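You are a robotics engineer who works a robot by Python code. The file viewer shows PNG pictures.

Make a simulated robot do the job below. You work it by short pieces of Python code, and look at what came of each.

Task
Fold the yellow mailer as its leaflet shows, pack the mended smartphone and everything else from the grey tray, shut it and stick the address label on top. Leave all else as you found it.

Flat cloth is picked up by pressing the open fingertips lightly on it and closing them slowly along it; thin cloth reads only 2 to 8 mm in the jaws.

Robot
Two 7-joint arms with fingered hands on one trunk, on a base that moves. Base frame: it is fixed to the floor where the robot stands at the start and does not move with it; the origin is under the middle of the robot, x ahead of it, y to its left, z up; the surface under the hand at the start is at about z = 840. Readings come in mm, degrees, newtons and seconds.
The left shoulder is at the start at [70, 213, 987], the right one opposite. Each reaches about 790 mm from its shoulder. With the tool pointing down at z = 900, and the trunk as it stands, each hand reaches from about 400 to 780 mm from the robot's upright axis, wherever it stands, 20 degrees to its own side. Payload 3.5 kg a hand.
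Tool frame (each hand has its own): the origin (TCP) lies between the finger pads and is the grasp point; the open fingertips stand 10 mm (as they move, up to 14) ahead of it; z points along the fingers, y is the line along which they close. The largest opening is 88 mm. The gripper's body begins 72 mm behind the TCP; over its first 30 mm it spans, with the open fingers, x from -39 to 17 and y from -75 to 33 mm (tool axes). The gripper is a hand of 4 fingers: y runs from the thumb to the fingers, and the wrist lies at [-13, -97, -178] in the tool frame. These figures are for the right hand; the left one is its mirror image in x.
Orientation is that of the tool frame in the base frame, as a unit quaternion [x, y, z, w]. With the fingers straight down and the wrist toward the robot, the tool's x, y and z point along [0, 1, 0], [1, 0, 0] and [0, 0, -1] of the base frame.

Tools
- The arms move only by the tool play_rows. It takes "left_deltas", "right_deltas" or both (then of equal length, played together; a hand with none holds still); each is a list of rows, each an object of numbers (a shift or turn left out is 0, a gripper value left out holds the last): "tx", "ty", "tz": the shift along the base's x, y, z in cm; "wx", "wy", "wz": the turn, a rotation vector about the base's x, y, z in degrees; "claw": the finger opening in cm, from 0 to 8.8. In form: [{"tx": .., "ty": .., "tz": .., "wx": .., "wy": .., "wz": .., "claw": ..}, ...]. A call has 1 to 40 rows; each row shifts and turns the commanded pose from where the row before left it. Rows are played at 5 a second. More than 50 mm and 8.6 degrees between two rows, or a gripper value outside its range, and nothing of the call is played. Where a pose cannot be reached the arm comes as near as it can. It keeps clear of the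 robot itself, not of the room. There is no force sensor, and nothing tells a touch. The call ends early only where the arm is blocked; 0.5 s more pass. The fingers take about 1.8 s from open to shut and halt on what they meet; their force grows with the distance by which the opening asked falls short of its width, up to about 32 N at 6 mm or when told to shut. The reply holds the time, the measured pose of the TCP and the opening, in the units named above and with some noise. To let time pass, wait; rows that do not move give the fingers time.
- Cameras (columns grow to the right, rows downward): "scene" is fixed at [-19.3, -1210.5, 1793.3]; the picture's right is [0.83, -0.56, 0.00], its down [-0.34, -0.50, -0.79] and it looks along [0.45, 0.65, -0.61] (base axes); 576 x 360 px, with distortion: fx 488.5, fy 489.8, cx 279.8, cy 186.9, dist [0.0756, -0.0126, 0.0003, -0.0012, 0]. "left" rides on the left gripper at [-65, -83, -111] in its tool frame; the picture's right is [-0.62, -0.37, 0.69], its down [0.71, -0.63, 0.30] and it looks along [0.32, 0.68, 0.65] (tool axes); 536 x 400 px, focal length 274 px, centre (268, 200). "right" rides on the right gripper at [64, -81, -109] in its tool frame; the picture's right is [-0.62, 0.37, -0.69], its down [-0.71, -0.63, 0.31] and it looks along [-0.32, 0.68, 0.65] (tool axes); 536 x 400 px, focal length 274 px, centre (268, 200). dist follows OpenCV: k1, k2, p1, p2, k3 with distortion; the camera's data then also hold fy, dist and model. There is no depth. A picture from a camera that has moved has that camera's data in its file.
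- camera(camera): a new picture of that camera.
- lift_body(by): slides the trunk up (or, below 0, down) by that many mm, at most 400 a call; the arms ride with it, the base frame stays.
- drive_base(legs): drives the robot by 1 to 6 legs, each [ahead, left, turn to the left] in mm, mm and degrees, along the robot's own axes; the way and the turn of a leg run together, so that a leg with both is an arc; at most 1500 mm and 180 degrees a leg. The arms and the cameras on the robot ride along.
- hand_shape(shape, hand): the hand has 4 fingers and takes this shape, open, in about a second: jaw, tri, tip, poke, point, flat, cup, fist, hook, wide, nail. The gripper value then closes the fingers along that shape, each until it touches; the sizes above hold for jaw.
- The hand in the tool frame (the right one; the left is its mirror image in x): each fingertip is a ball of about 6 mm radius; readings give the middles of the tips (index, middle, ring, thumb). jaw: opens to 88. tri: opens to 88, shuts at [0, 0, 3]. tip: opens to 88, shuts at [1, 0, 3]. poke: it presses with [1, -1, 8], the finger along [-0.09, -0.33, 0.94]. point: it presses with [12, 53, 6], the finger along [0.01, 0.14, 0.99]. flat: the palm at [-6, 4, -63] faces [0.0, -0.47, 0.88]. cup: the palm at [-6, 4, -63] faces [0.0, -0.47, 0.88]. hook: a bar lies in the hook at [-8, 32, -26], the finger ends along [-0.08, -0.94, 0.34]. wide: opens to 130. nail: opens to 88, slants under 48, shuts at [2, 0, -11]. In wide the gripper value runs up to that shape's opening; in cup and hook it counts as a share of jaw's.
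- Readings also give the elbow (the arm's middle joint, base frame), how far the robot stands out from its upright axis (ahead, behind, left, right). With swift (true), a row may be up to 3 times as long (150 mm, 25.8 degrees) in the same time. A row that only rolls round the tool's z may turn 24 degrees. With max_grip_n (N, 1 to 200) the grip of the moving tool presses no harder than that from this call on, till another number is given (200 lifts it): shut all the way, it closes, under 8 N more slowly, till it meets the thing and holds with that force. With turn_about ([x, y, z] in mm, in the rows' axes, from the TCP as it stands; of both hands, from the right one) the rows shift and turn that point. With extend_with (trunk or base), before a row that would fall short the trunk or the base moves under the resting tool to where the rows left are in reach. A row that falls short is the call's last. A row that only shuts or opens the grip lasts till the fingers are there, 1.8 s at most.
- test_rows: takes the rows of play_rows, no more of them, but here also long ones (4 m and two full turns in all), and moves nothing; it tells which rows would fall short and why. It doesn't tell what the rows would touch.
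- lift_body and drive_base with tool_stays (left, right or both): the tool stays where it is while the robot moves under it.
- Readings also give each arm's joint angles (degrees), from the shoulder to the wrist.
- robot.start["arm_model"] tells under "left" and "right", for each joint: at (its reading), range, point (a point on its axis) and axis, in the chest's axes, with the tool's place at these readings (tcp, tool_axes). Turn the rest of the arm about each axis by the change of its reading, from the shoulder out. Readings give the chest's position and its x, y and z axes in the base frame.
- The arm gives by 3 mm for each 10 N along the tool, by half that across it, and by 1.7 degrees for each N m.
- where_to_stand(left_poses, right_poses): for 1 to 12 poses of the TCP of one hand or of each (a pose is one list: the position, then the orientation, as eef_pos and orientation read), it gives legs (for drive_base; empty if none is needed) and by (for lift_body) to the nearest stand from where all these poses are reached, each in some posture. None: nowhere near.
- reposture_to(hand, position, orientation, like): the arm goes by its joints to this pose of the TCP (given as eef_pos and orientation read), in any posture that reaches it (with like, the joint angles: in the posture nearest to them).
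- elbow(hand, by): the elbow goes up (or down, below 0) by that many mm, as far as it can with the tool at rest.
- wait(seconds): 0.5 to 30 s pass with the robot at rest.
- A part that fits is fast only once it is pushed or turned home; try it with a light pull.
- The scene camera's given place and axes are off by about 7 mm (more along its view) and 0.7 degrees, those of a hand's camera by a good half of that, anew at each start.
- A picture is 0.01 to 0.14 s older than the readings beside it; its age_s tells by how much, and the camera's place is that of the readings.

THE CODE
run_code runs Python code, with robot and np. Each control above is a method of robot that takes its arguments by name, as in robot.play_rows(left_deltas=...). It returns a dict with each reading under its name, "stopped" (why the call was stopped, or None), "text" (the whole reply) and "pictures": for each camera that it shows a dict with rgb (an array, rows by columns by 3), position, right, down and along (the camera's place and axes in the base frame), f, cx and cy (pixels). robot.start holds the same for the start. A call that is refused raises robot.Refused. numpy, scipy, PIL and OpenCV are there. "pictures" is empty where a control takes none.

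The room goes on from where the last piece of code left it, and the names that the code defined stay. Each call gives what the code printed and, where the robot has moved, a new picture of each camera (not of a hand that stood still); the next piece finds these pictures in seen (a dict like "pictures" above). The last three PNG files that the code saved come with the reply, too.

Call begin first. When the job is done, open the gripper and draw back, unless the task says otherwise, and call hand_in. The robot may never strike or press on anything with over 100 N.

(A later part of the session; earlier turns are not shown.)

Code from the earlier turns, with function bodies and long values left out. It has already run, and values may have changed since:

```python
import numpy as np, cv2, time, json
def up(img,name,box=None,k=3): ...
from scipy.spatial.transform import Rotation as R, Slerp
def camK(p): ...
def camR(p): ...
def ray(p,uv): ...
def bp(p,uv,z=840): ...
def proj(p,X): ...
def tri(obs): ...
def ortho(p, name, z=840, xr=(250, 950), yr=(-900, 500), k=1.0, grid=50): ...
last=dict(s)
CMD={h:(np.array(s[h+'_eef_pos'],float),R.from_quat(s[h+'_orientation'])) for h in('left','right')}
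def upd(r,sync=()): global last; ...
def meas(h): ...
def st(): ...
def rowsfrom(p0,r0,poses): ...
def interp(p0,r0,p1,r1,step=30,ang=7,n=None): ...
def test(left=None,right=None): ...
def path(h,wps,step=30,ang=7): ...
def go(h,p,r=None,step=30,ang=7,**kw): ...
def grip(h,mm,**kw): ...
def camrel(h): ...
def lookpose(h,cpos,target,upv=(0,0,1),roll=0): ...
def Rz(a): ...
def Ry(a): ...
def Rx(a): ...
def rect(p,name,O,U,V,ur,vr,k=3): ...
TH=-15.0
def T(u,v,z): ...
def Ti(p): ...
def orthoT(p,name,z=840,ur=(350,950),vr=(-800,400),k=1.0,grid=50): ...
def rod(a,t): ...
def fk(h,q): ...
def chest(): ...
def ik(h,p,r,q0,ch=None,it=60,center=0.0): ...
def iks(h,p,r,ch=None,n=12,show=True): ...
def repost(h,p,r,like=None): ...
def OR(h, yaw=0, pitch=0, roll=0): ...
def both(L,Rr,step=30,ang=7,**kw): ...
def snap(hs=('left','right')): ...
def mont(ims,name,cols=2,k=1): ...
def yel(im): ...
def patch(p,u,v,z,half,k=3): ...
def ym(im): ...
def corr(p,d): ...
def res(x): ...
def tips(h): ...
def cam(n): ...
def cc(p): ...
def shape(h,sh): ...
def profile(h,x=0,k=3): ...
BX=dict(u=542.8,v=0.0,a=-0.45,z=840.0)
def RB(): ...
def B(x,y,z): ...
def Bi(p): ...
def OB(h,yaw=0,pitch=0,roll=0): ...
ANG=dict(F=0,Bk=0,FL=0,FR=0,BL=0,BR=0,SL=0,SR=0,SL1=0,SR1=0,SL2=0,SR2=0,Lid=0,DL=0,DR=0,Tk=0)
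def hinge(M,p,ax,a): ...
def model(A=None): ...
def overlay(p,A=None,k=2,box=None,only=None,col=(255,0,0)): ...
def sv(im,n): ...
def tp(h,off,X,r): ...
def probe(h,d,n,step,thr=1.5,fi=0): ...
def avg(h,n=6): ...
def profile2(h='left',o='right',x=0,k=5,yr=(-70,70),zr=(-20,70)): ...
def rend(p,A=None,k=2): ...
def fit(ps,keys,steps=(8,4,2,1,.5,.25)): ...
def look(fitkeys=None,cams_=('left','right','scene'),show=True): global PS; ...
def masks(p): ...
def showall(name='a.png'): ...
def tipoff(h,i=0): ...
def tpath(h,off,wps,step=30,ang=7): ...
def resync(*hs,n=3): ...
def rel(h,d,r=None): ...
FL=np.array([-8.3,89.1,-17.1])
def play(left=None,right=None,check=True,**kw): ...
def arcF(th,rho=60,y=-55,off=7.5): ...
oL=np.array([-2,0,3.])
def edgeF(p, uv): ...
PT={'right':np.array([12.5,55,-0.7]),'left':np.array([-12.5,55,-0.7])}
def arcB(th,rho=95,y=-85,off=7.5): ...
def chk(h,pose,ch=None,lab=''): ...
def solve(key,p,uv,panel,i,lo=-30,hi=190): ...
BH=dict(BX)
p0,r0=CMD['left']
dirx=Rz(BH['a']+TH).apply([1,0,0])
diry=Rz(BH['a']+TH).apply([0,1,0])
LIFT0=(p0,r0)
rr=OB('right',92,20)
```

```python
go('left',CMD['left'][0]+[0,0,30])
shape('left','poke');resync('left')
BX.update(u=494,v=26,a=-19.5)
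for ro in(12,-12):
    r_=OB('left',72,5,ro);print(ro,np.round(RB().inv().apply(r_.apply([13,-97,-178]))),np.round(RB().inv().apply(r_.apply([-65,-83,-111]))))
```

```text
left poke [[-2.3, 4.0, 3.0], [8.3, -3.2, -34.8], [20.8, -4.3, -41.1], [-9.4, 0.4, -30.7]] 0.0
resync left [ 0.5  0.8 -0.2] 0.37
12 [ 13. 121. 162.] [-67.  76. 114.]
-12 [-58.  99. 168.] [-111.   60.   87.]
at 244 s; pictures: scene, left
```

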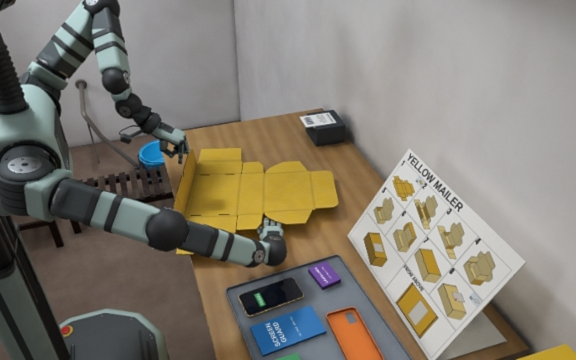

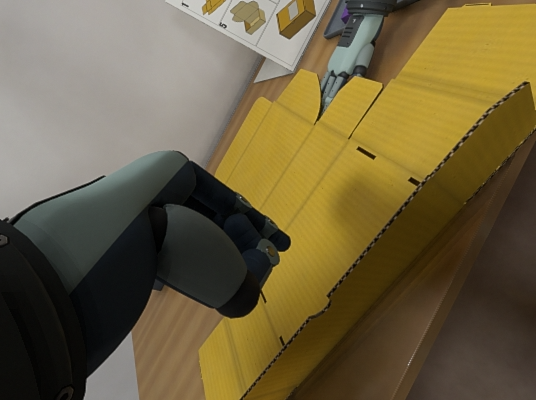

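```python
rl=OB('left',72,8,0)
play(left=tpath('left',oL,[(B(10,-50,130),rl),(B(10,-50,45),rl)]))
play(left=tpath('left',oL,[(B(10,-50,3),rl)],step=6));print(Bi(tips('left')[0]),meas('left')[0]-CMD['left'][0],last['left_fingertips'])
ANG['Bk']=15
look(['u','v','a','Bk','Lid','DR'],cams_=('left','scene'));st()
```

```text
[ 10.88721044 -50.45011733   7.48197424] [-0.05382476 -3.31938646  4.02919579] [[-2.2, -2.4, 2.2], [8.0, -3.3, -39.7], [21.2, -5.5, -45.8], [-4.9, -3.5, -33.5]]
fit 30979 -> 18485 {'u': 489.0, 'v': 28.5, 'a': -17.1, 'Bk': 7.0, 'Lid': -8.0, 'DR': 15.0}
left [ 465.8 -153.1  850. ] err [-0.1 -3.3  4. ] 0.3 gap 0.0 poke q [97.4, 17.8, 49.1, 82.9, 6.8, -26.0, -100.2] elb [416.2, 172.2, 1191.7]
right [ 520.  -350.2  804.7] err [-0.5 -1.7 -2.8] 0.4 gap 80.5 flat q [79.5, 35.8, 50.9, 52.1, -13.5, -46.0, -98.1] elb [206.2, -439.7, 1107.1]
t 249.5 base [-4.8, -8.1, -15.1] chest [-3.3, -7.8, 1172.5]
at 250 s; pictures: scene, right, left, a.png
```

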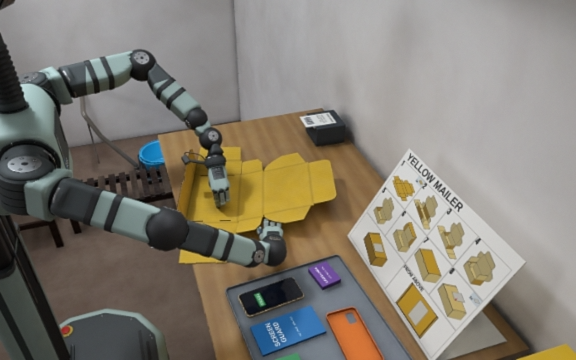

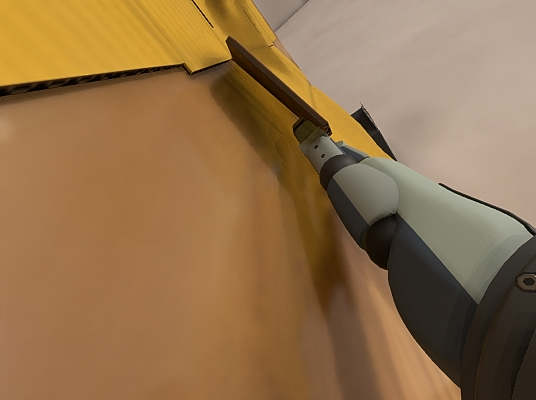

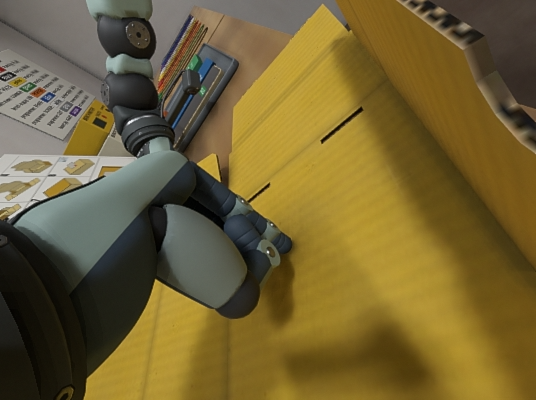

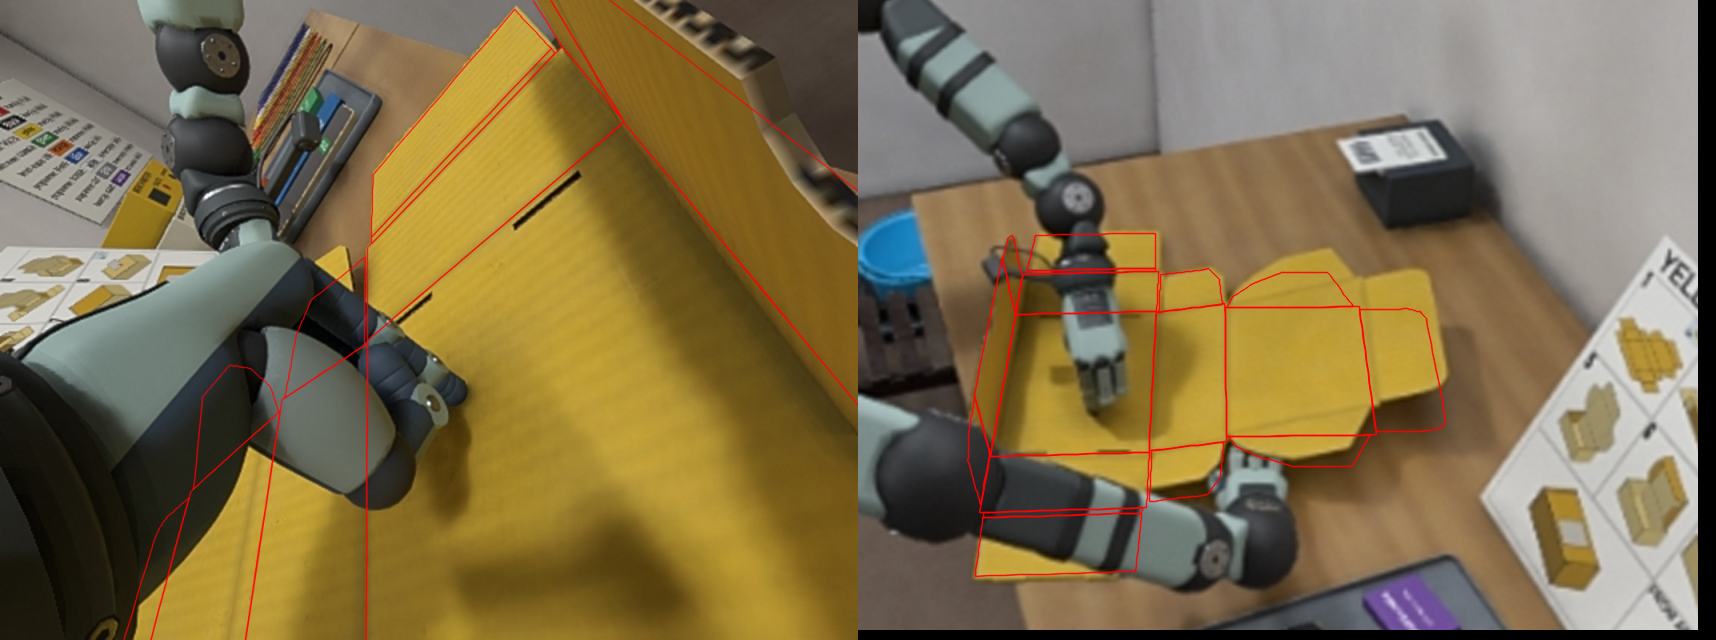

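```python
ANG.update(Lid=0,DR=0)
TF=np.array([33,46.6,-39.3])
print(np.round([Bi(t) for t in tips('right')],1),last['right_fingertips'])
w=[]
for th,y,yaw,pit,rho in[(20,-135,89,23,78),(30,-120,92,26,80),(40,-105,96,26,80),(52,-95,100,26,80),(64,-90,103,24,80),(76,-88,105,22,78)]:
    w.append((arcB(th,rho,y,off=9),OB('right',yaw,pit)))
play(right=tpath('right',TF,w,step=8,ang=3))
print(np.round([Bi(t) for t in tips('right')],1),last['right_fingertips'])
ANG['Bk']=76;look();st()
```

```text
[[ 160.5 -123.4   10.4]
 [ 179.6 -114.5    6.6]
 [ 197.7 -123.7   10.2]
 [ 132.8 -159.2   18. ]] [[10.0, 79.1, -20.3], [-8.7, 86.9, -13.4], [-27.2, 80.2, -19.6], [36.0, 46.8, -39.9]]
[[119.7 -44.2  73.4]
 [135.4 -31.7  68.8]
 [155.8 -33.3  72.3]
 [106.  -87.   78.9]] [[9.5, 81.1, -21.1], [-8.9, 86.9, -13.9], [-28.2, 82.0, -19.8], [33.7, 48.1, -40.5]]
left [ 467.  -151.   851.2] err [ 1.1 -1.2  5.2] 0.3 gap 0.0 poke q [97.5, 18.0, 49.0, 83.0, 6.9, -26.1, -100.2] elb [413.8, 176.4, 1185.4]
right [ 546.5 -266.9  863.1] err [ 1.6 -0.7  1.5] 0.4 gap 80.5 flat q [82.8, 23.6, 51.3, 42.4, -15.4, -61.7, -95.3] elb [248.1, -395.5, 1118.9]
t 253.8 base [-4.8, -8.1, -15.1] chest [-3.3, -6.2, 1173.0]
at 254 s; pictures: scene, right, a.png
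```

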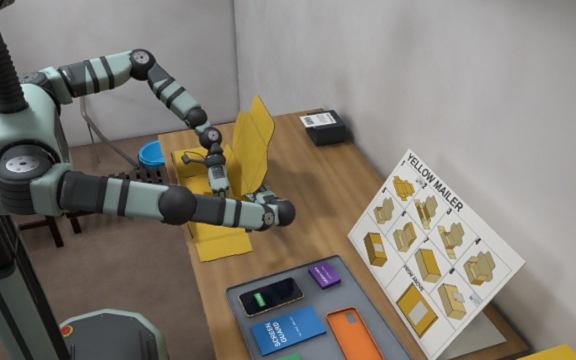

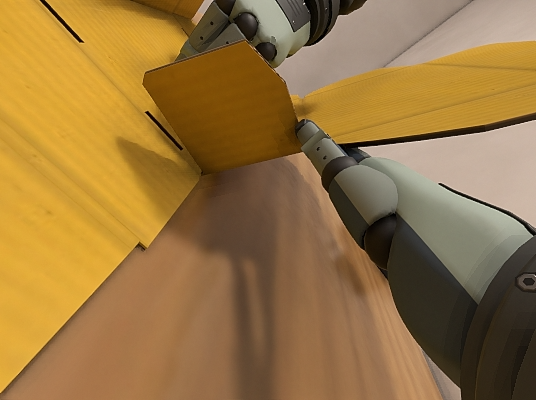

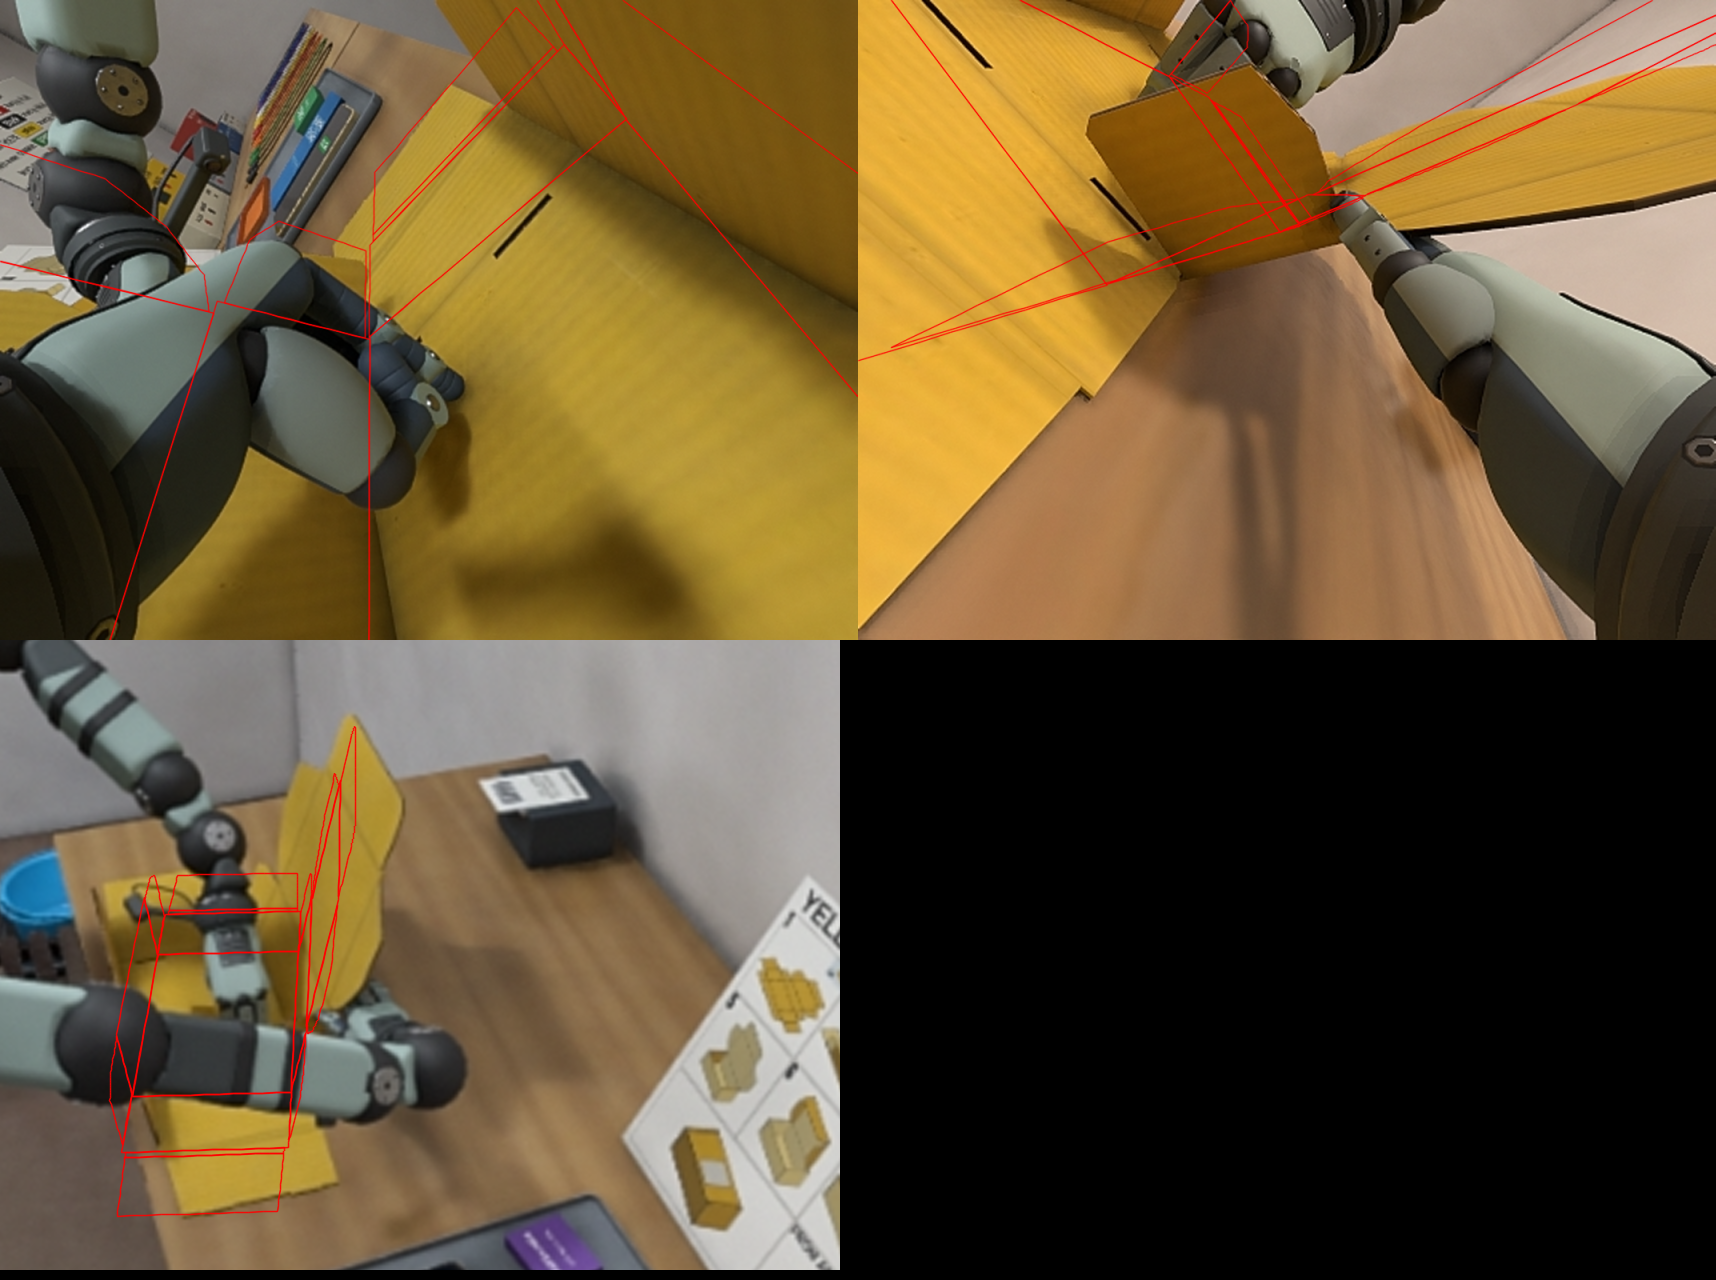

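```python
def rotabout(P,a):
    q=Bi(P);BX['a']=a;d=Ti(np.array(P)-B(*q));BX['u']+=d[0];BX['v']+=d[1]
rotabout(tips('left')[0],-1)
fit(list(PS.values()),['u','v','a','Bk','Lid','BR','DR'],steps=(4,2,1,.5));showall()
print(np.round([Bi(t) for t in tips('right')],1),Bi(tips('left')[0]))
```

```text
fit 42070 -> 27479 {'u': 471.2, 'v': 40.4, 'a': -1.0, 'Bk': 68.0, 'Lid': 0.0, 'BR': 116.0, 'DR': 9.0}
[[ 120.7  -87.3   73.4]
 [ 139.3  -79.6   68.8]
 [ 158.4  -86.8   72.3]
 [  95.7 -124.6   78.9]] [ 18.58665254 -66.74909539   7.90317146]
at 254 s; pictures: a.png
```

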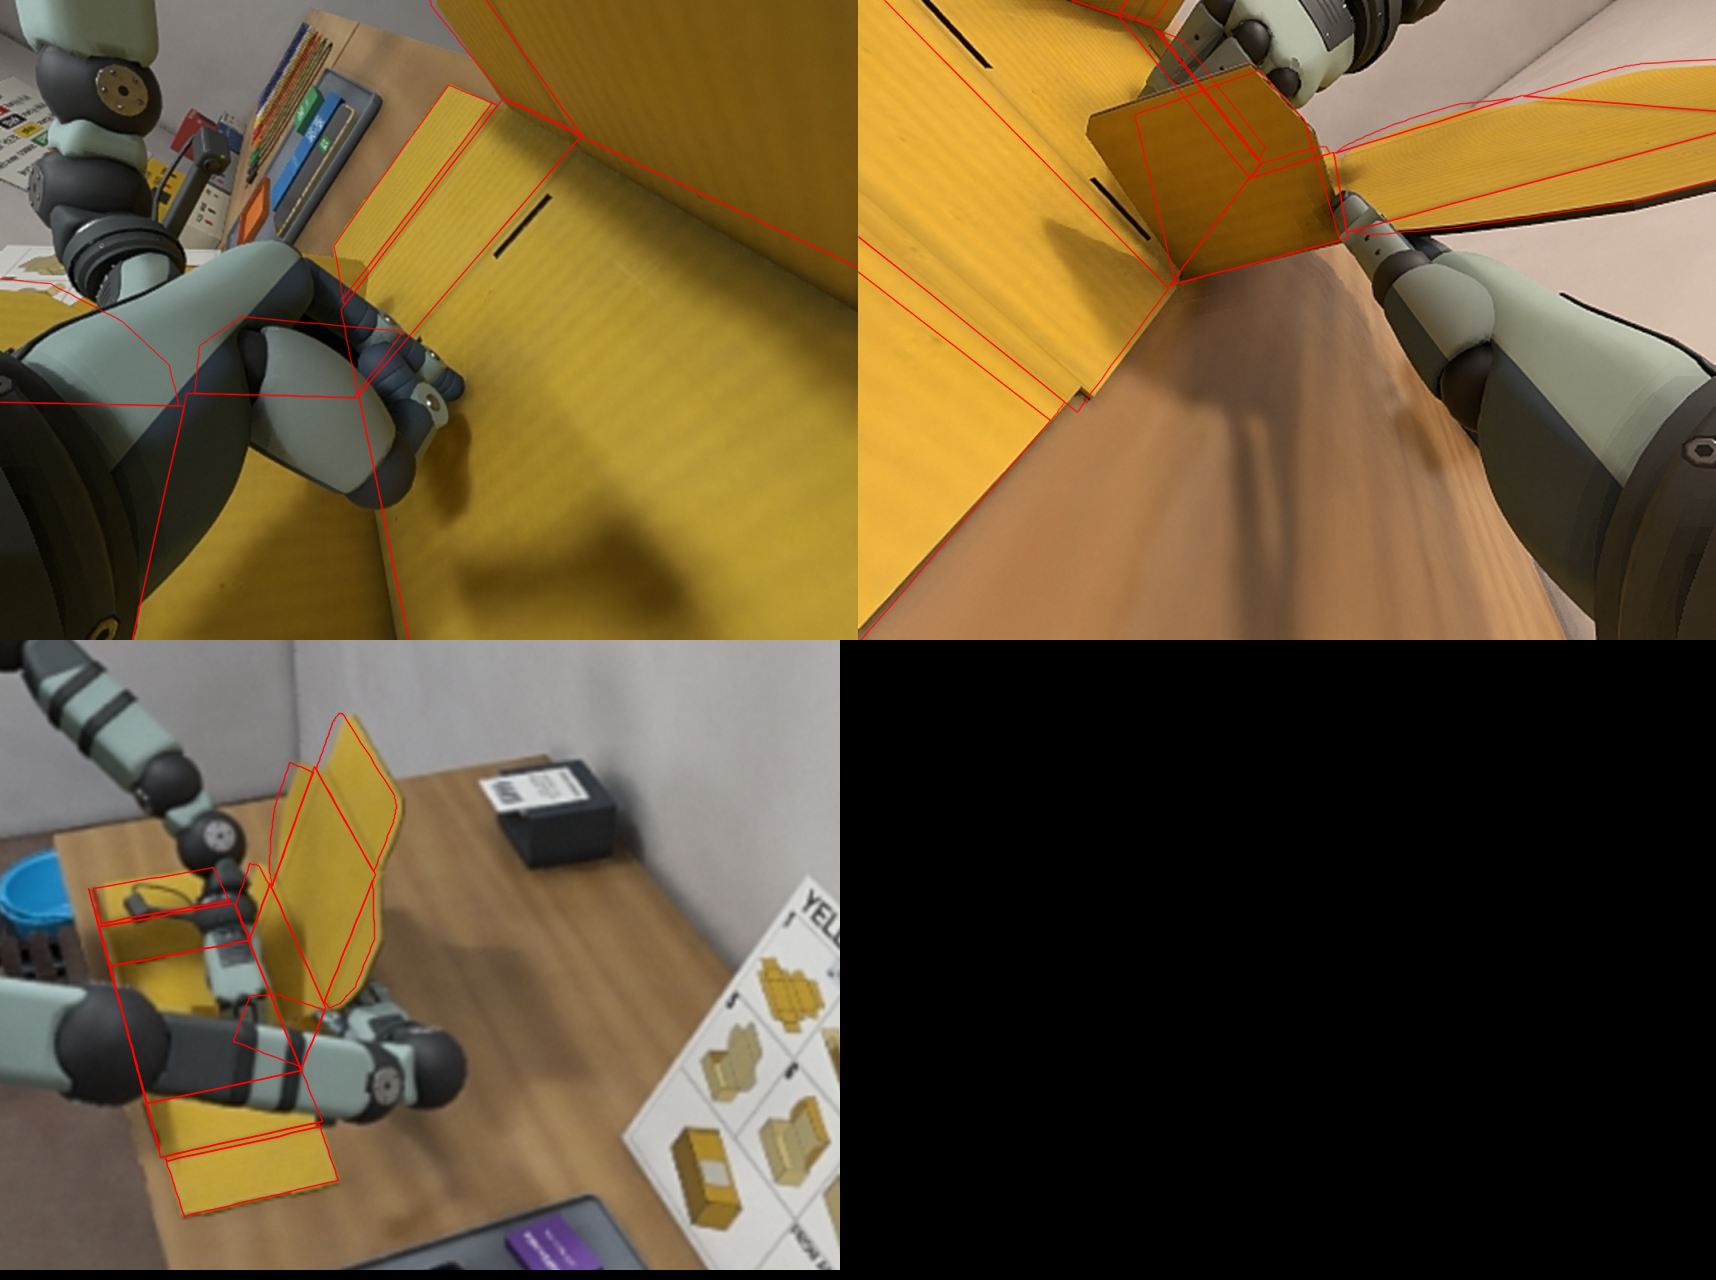

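```python
r_=CMD['right'][1]
play(right=path('right',[rel('right',[25,-10,-15]),rel('right',[55,-40,-30]),rel('right',[55,-130,-20])],step=10))
play(right=tpath('right',TF,[(B(60,-290,90),OB('right',75,5))]))
ANG.update(Bk=30,BR=50,DR=0)
look(['u','v','a','Bk','Lid','BR','DR']);st()
```

```text
Traceback (most recent call last):
  File "code50", line 3, in <module>
    play(right=path('right',[rel('right',[25,-10,-15]),rel('right',[55,-40,-30]),rel('right',[55,-130,-20])],step=10))
    ~~~~^^^^^^^^^^^^^^^^^^^^^^^^^^^^^^^^^^^^^^^^^^^^^^^^^^^^^^^^^^^^^^^^^^^^^^^^^^^^^^^^^^^^^^^^^^^^^^^^^^^^^^^^^^^^^^
  File "code31", line 12, in play
    raise RuntimeError('NOT PLAYED: '+t)
RuntimeError: NOT PLAYED: right hand would fall short: row 4, 5, 6, 7, 8, 9, 13, 16, 18 (row 4: the arm is stretched; short by 4.0 mm and 0.0 degrees; no clear posture reaches the last pose from here; it does with the base 100.0 mm ahead and 0.0 to the left and the trunk moved by -150.0; with extend_with the robot looks for a place from which the rows are in reach)
right fingertips at the last pose, as now bent (base frame): [[573.0, -339.0, 891.0], [593.0, -337.0, 886.0], [609.0, -349.0, 890.0], [538.0, -368.0, 896.0]]
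at 254 s; pictures: scene
```

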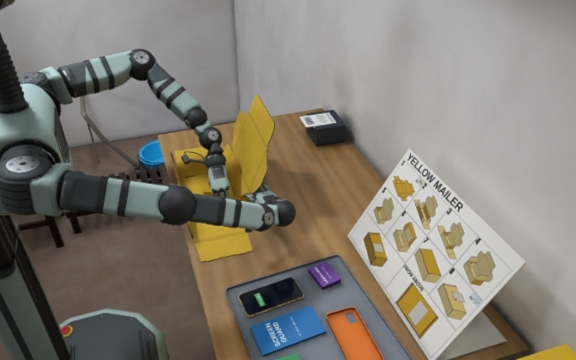

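```python
w=[(B(115,-130,62),OB('right',82,20)),(B(138,-150,45),OB('right',75,18)),(B(138,-240,50),OB('right',70,15)),(B(40,-290,110),OB('right',70,0))]
play(right=tpath('right',TF,w,step=12,ang=4))
ANG.update(Bk=30,BR=50,DR=0)
look(['u','v','a','Bk','Lid','BR','DR']);st()
```

```text
fit 30288 -> 24903 {'u': 475.2, 'v': 47.9, 'a': -2.1, 'Bk': 30.0, 'Lid': 0.0, 'BR': 162.0, 'DR': -49.0}
left [ 465.  -150.8  850.6] err [-0.9 -1.   4.6] 0.4 gap 0.0 poke q [97.9, 18.0, 49.2, 83.2, 7.0, -26.2, -99.9] elb [410.2, 176.7, 1186.6]
right [ 424.2 -428.8  909.9] err [ 0.8  1.  -0.8] 0.3 gap 80.5 flat q [123.3, 46.2, 20.0, 85.3, 5.9, -40.1, -100.7] elb [136.7, -481.4, 1258.8]
t 259.9 base [-4.8, -8.1, -15.1] chest [-4.7, -5.6, 1168.0]
at 260 s; pictures: scene, right, a.png
```

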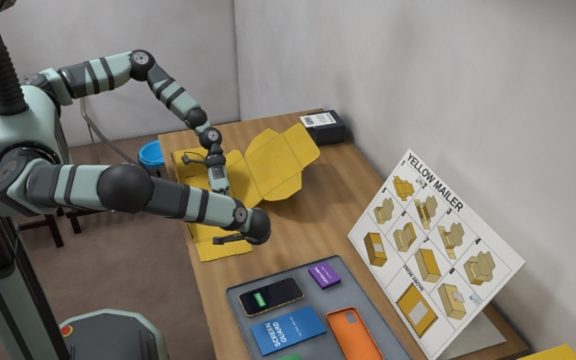

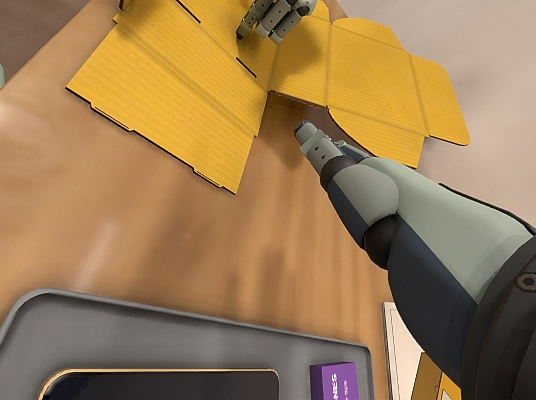

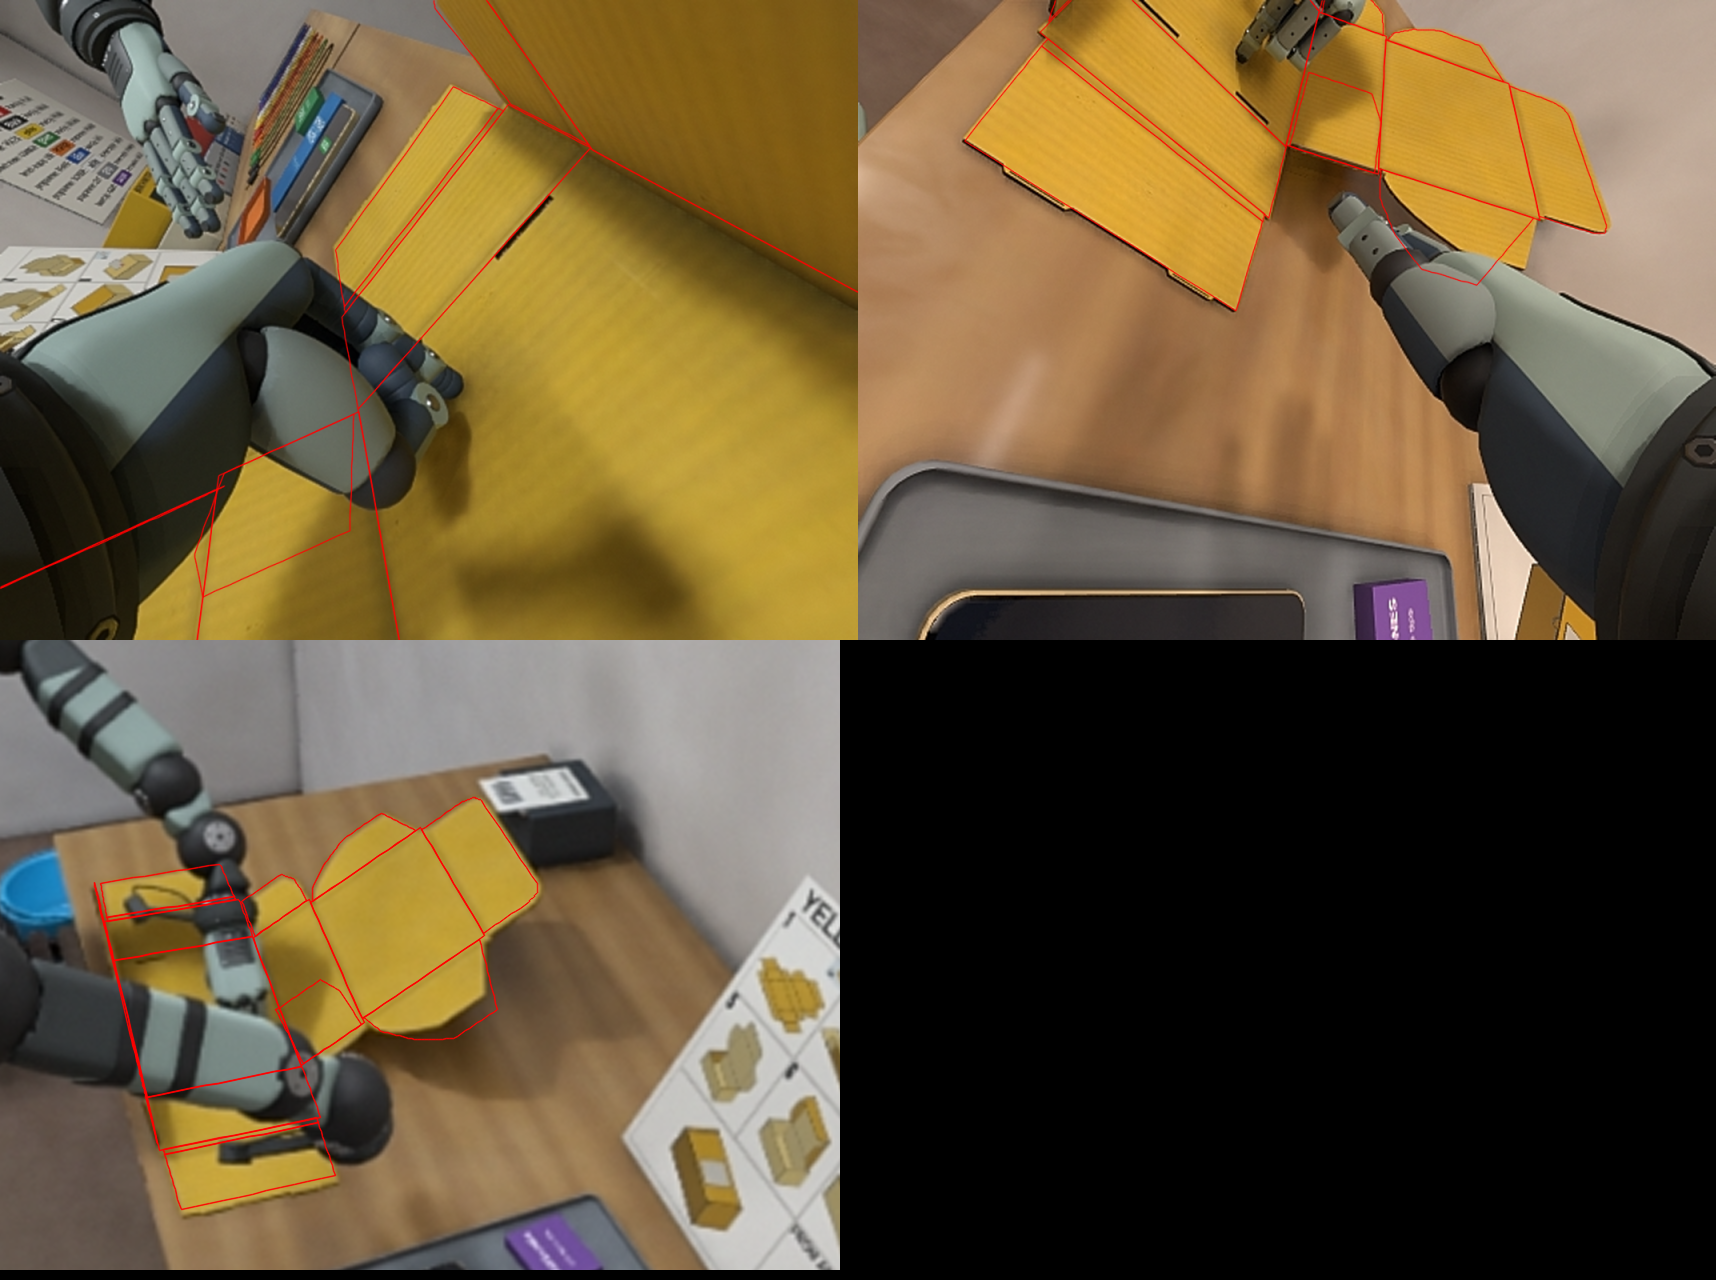

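```python
ANG.update(BR=35,DR=5)
go('right',CMD['right'][0]+[0,0,40])
shape('right','jaw');grip('right',45)
go('right',B(60,-210,130),OB('right',35,-20));resync('right')
look(['u','v','a','Bk'])
sv(overlay(PS['right'],k=3),'b.png')
```

```text
right jaw [[5.0, 49.3, 2.3], [-8.6, 51.7, 2.4], [-23.2, 54.0, -1.1], [7.2, -44.1, 3.5]] 83.8
resync right [ 1.4  1.4 -0.4] 0.23
fit 28195 -> 27901 {'u': 476.4, 'v': 47.4, 'a': -2.1, 'Bk': 30.0}
at 267 s; pictures: scene, right, a.png, b.png
```

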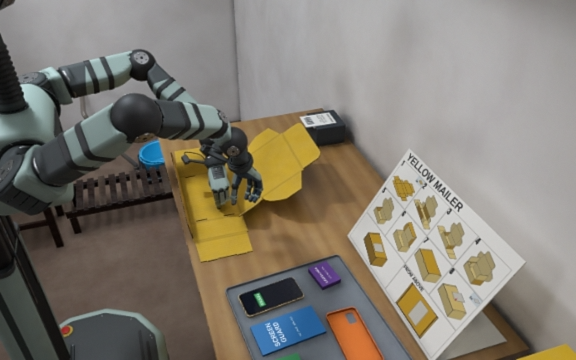

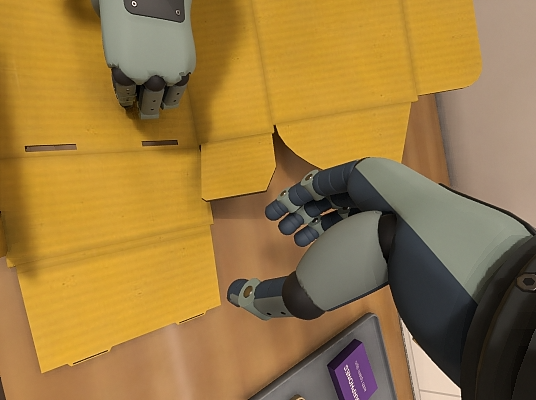

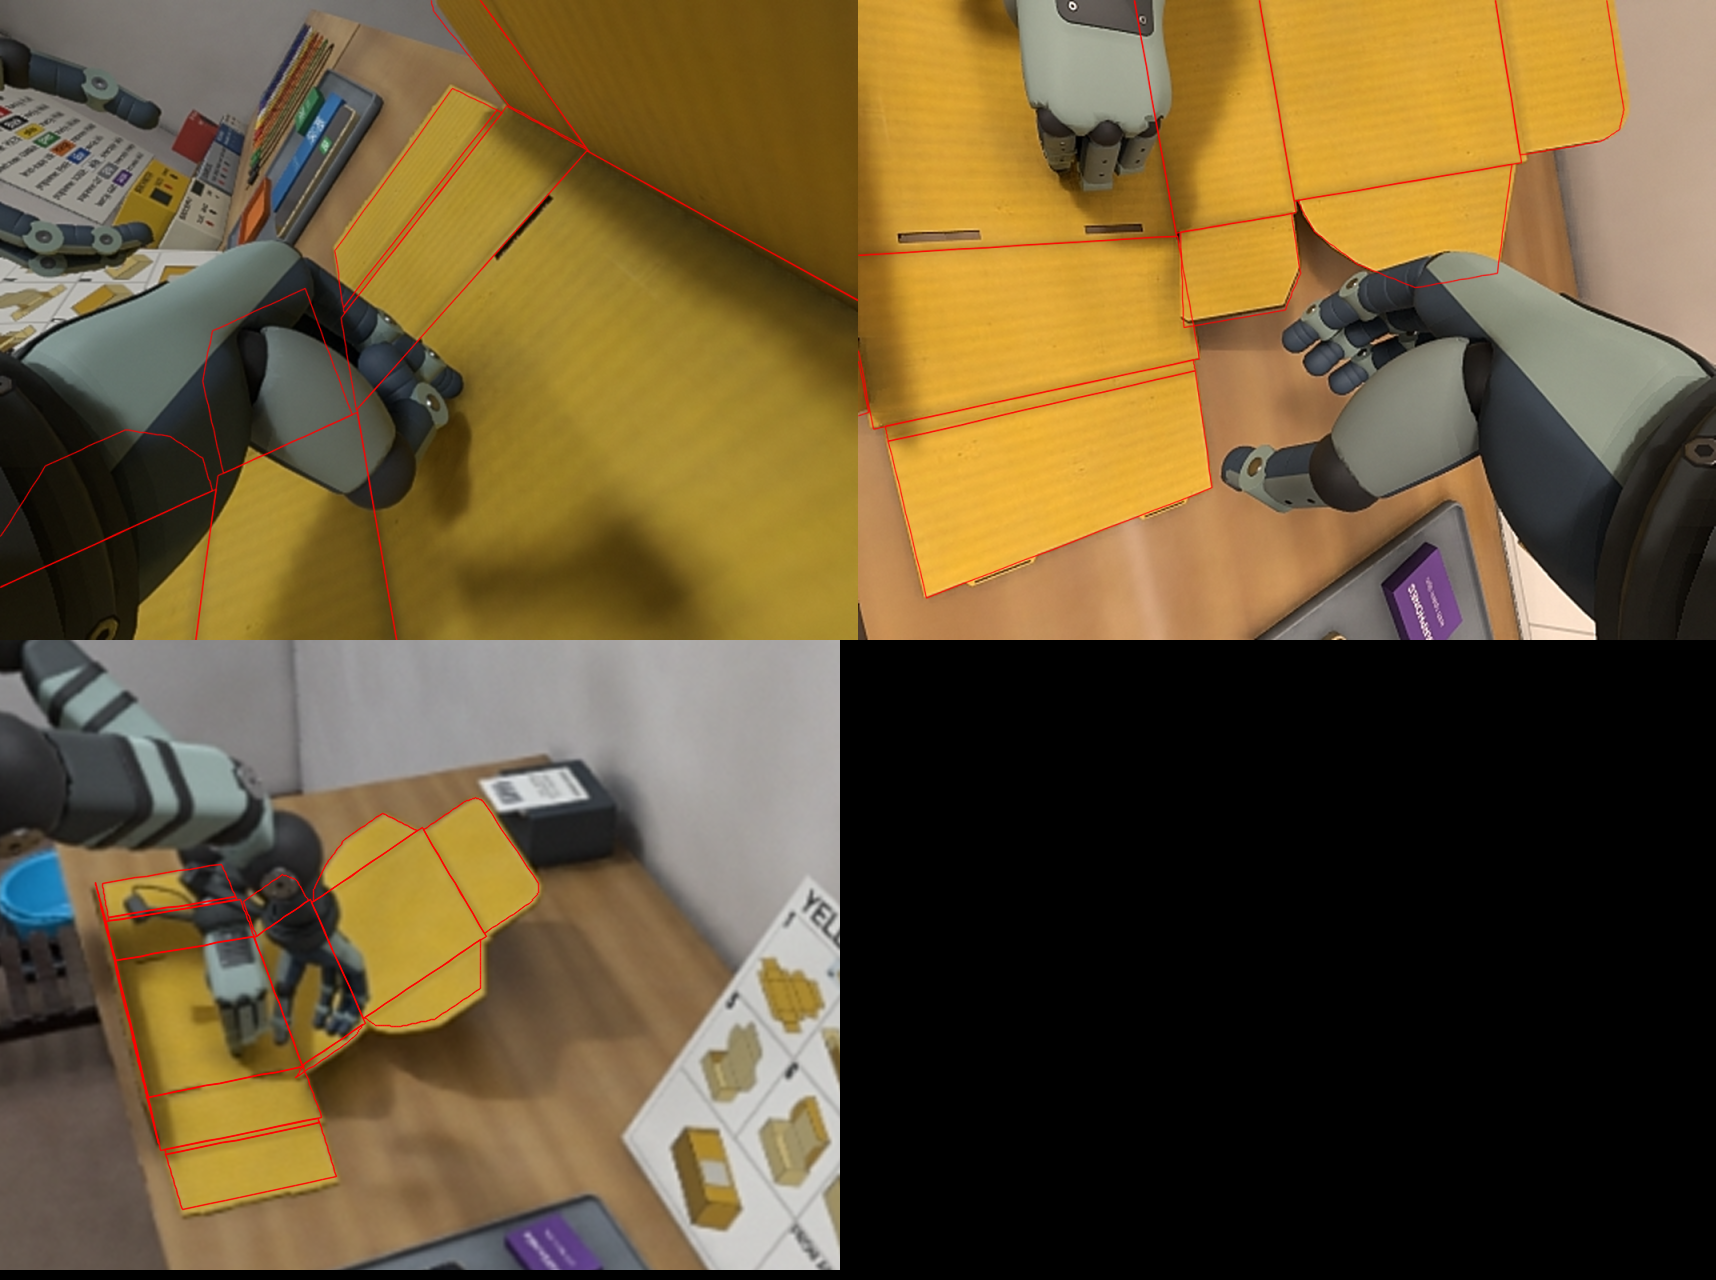

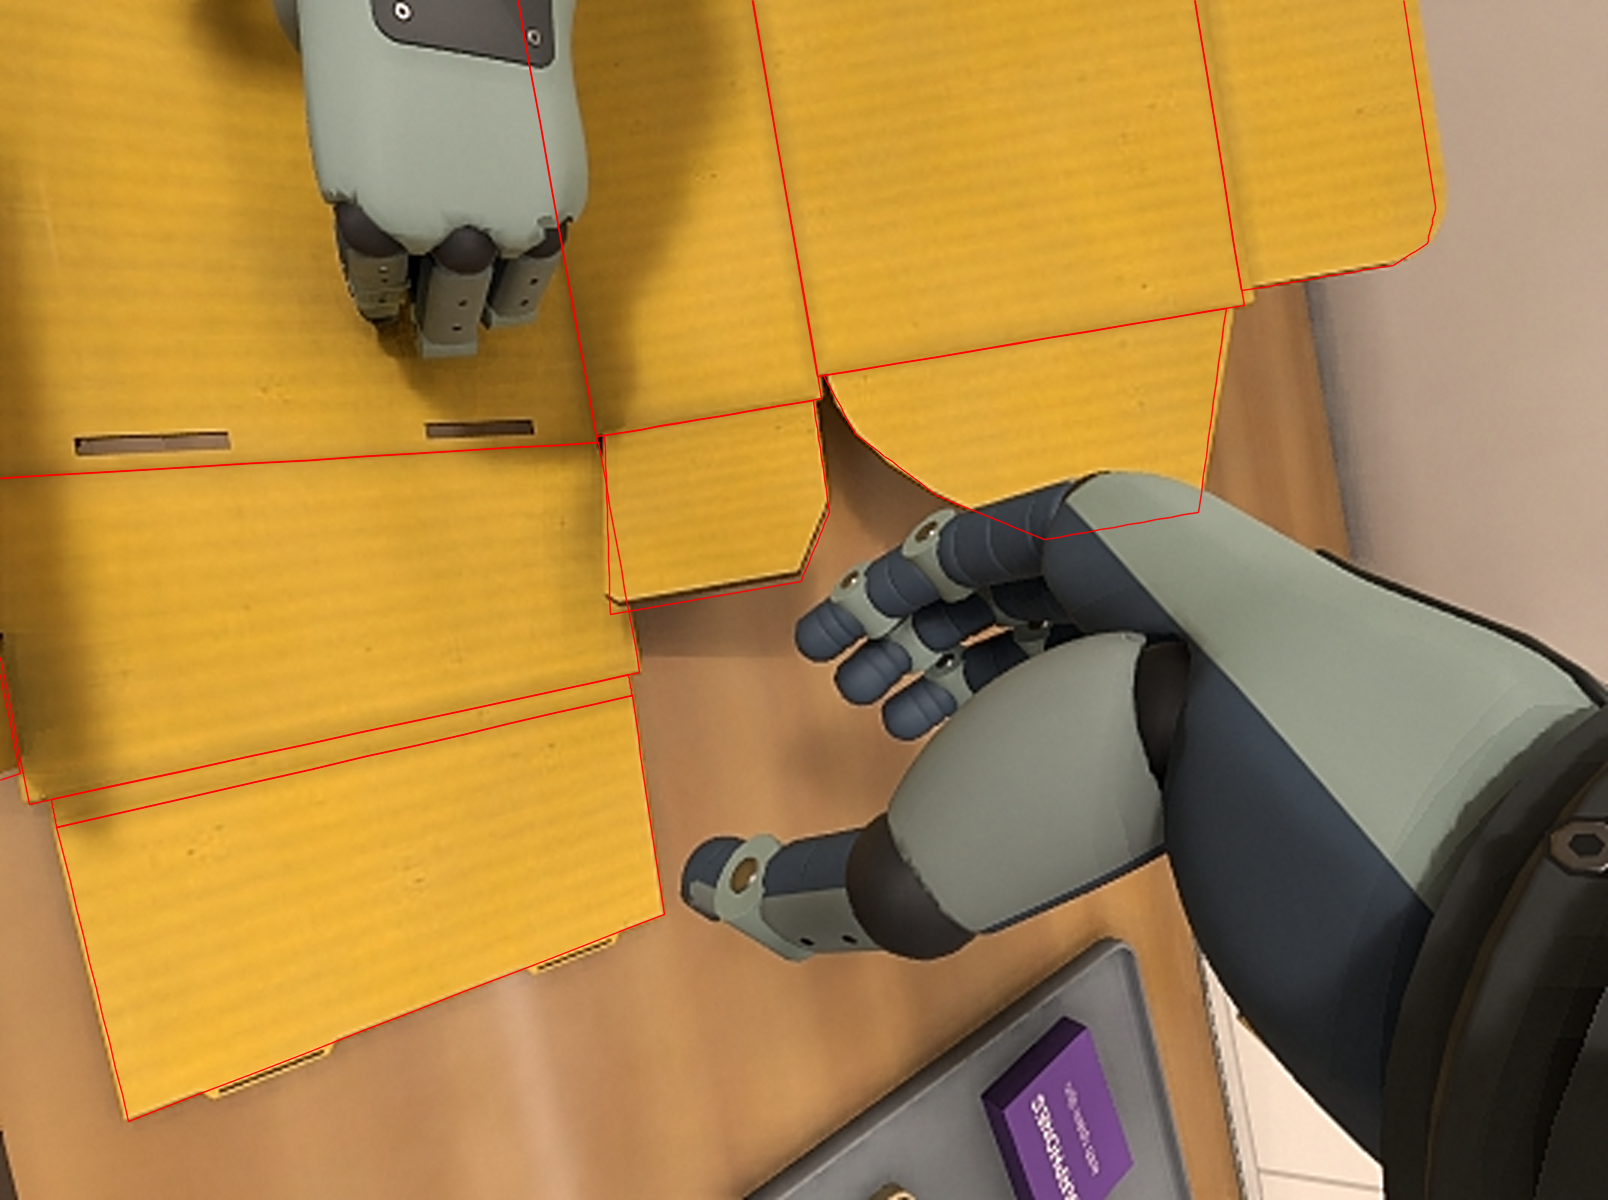

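```python
ANG['BR']=37
go('right',T(380,-340,1080),OR('right',60,0))
play(left=path('left',[rel('left',[0,0,30]),rel('left',[-10,10,120]),(B(-81,0,135),OB('left',0,4))]))
shape('left','jaw');grip('left',55);resync('left')
look(['u','v','a','Bk'])
print(np.round([Bi(t) for t in tips('left')],1));st()
```

```text
left jaw [[-4.3, 46.7, 4.1], [8.8, 45.3, 3.8], [22.9, 41.8, 0.9], [-0.1, -48.1, 1.5]] 79.1
resync left [ 0.2 -2.5  0.2] 0.48
fit 20257 -> 19543 {'u': 474.4, 'v': 45.9, 'a': -2.1, 'Bk': 30.0}
[[ -45.    -5.8  134. ]
 [ -43.6    8.   133.7]
 [ -44.    22.4  137. ]
 [-112.7   -0.3  131. ]]
left [395.3 -56.1 975.2] err [ 0.  0. -0.] 0.0 gap 54.6 jaw q [134.2, 5.9, 58.1, 137.7, 63.5, 21.3, 34.0] elb [334.1, 128.3, 1365.0]
right [ 277.7 -427.8 1081.2] err [-1.4 -1.   1.2] 0.2 gap 45.4 jaw q [170.5, 81.0, 35.6, 112.5, 74.3, -36.2, -109.7] elb [-35.5, -515.2, 1227.6]
t 276.9 base [-4.8, -8.1, -15.1] chest [-4.2, -6.5, 1172.3]
at 277 s; pictures: scene, right, left, a.png
```

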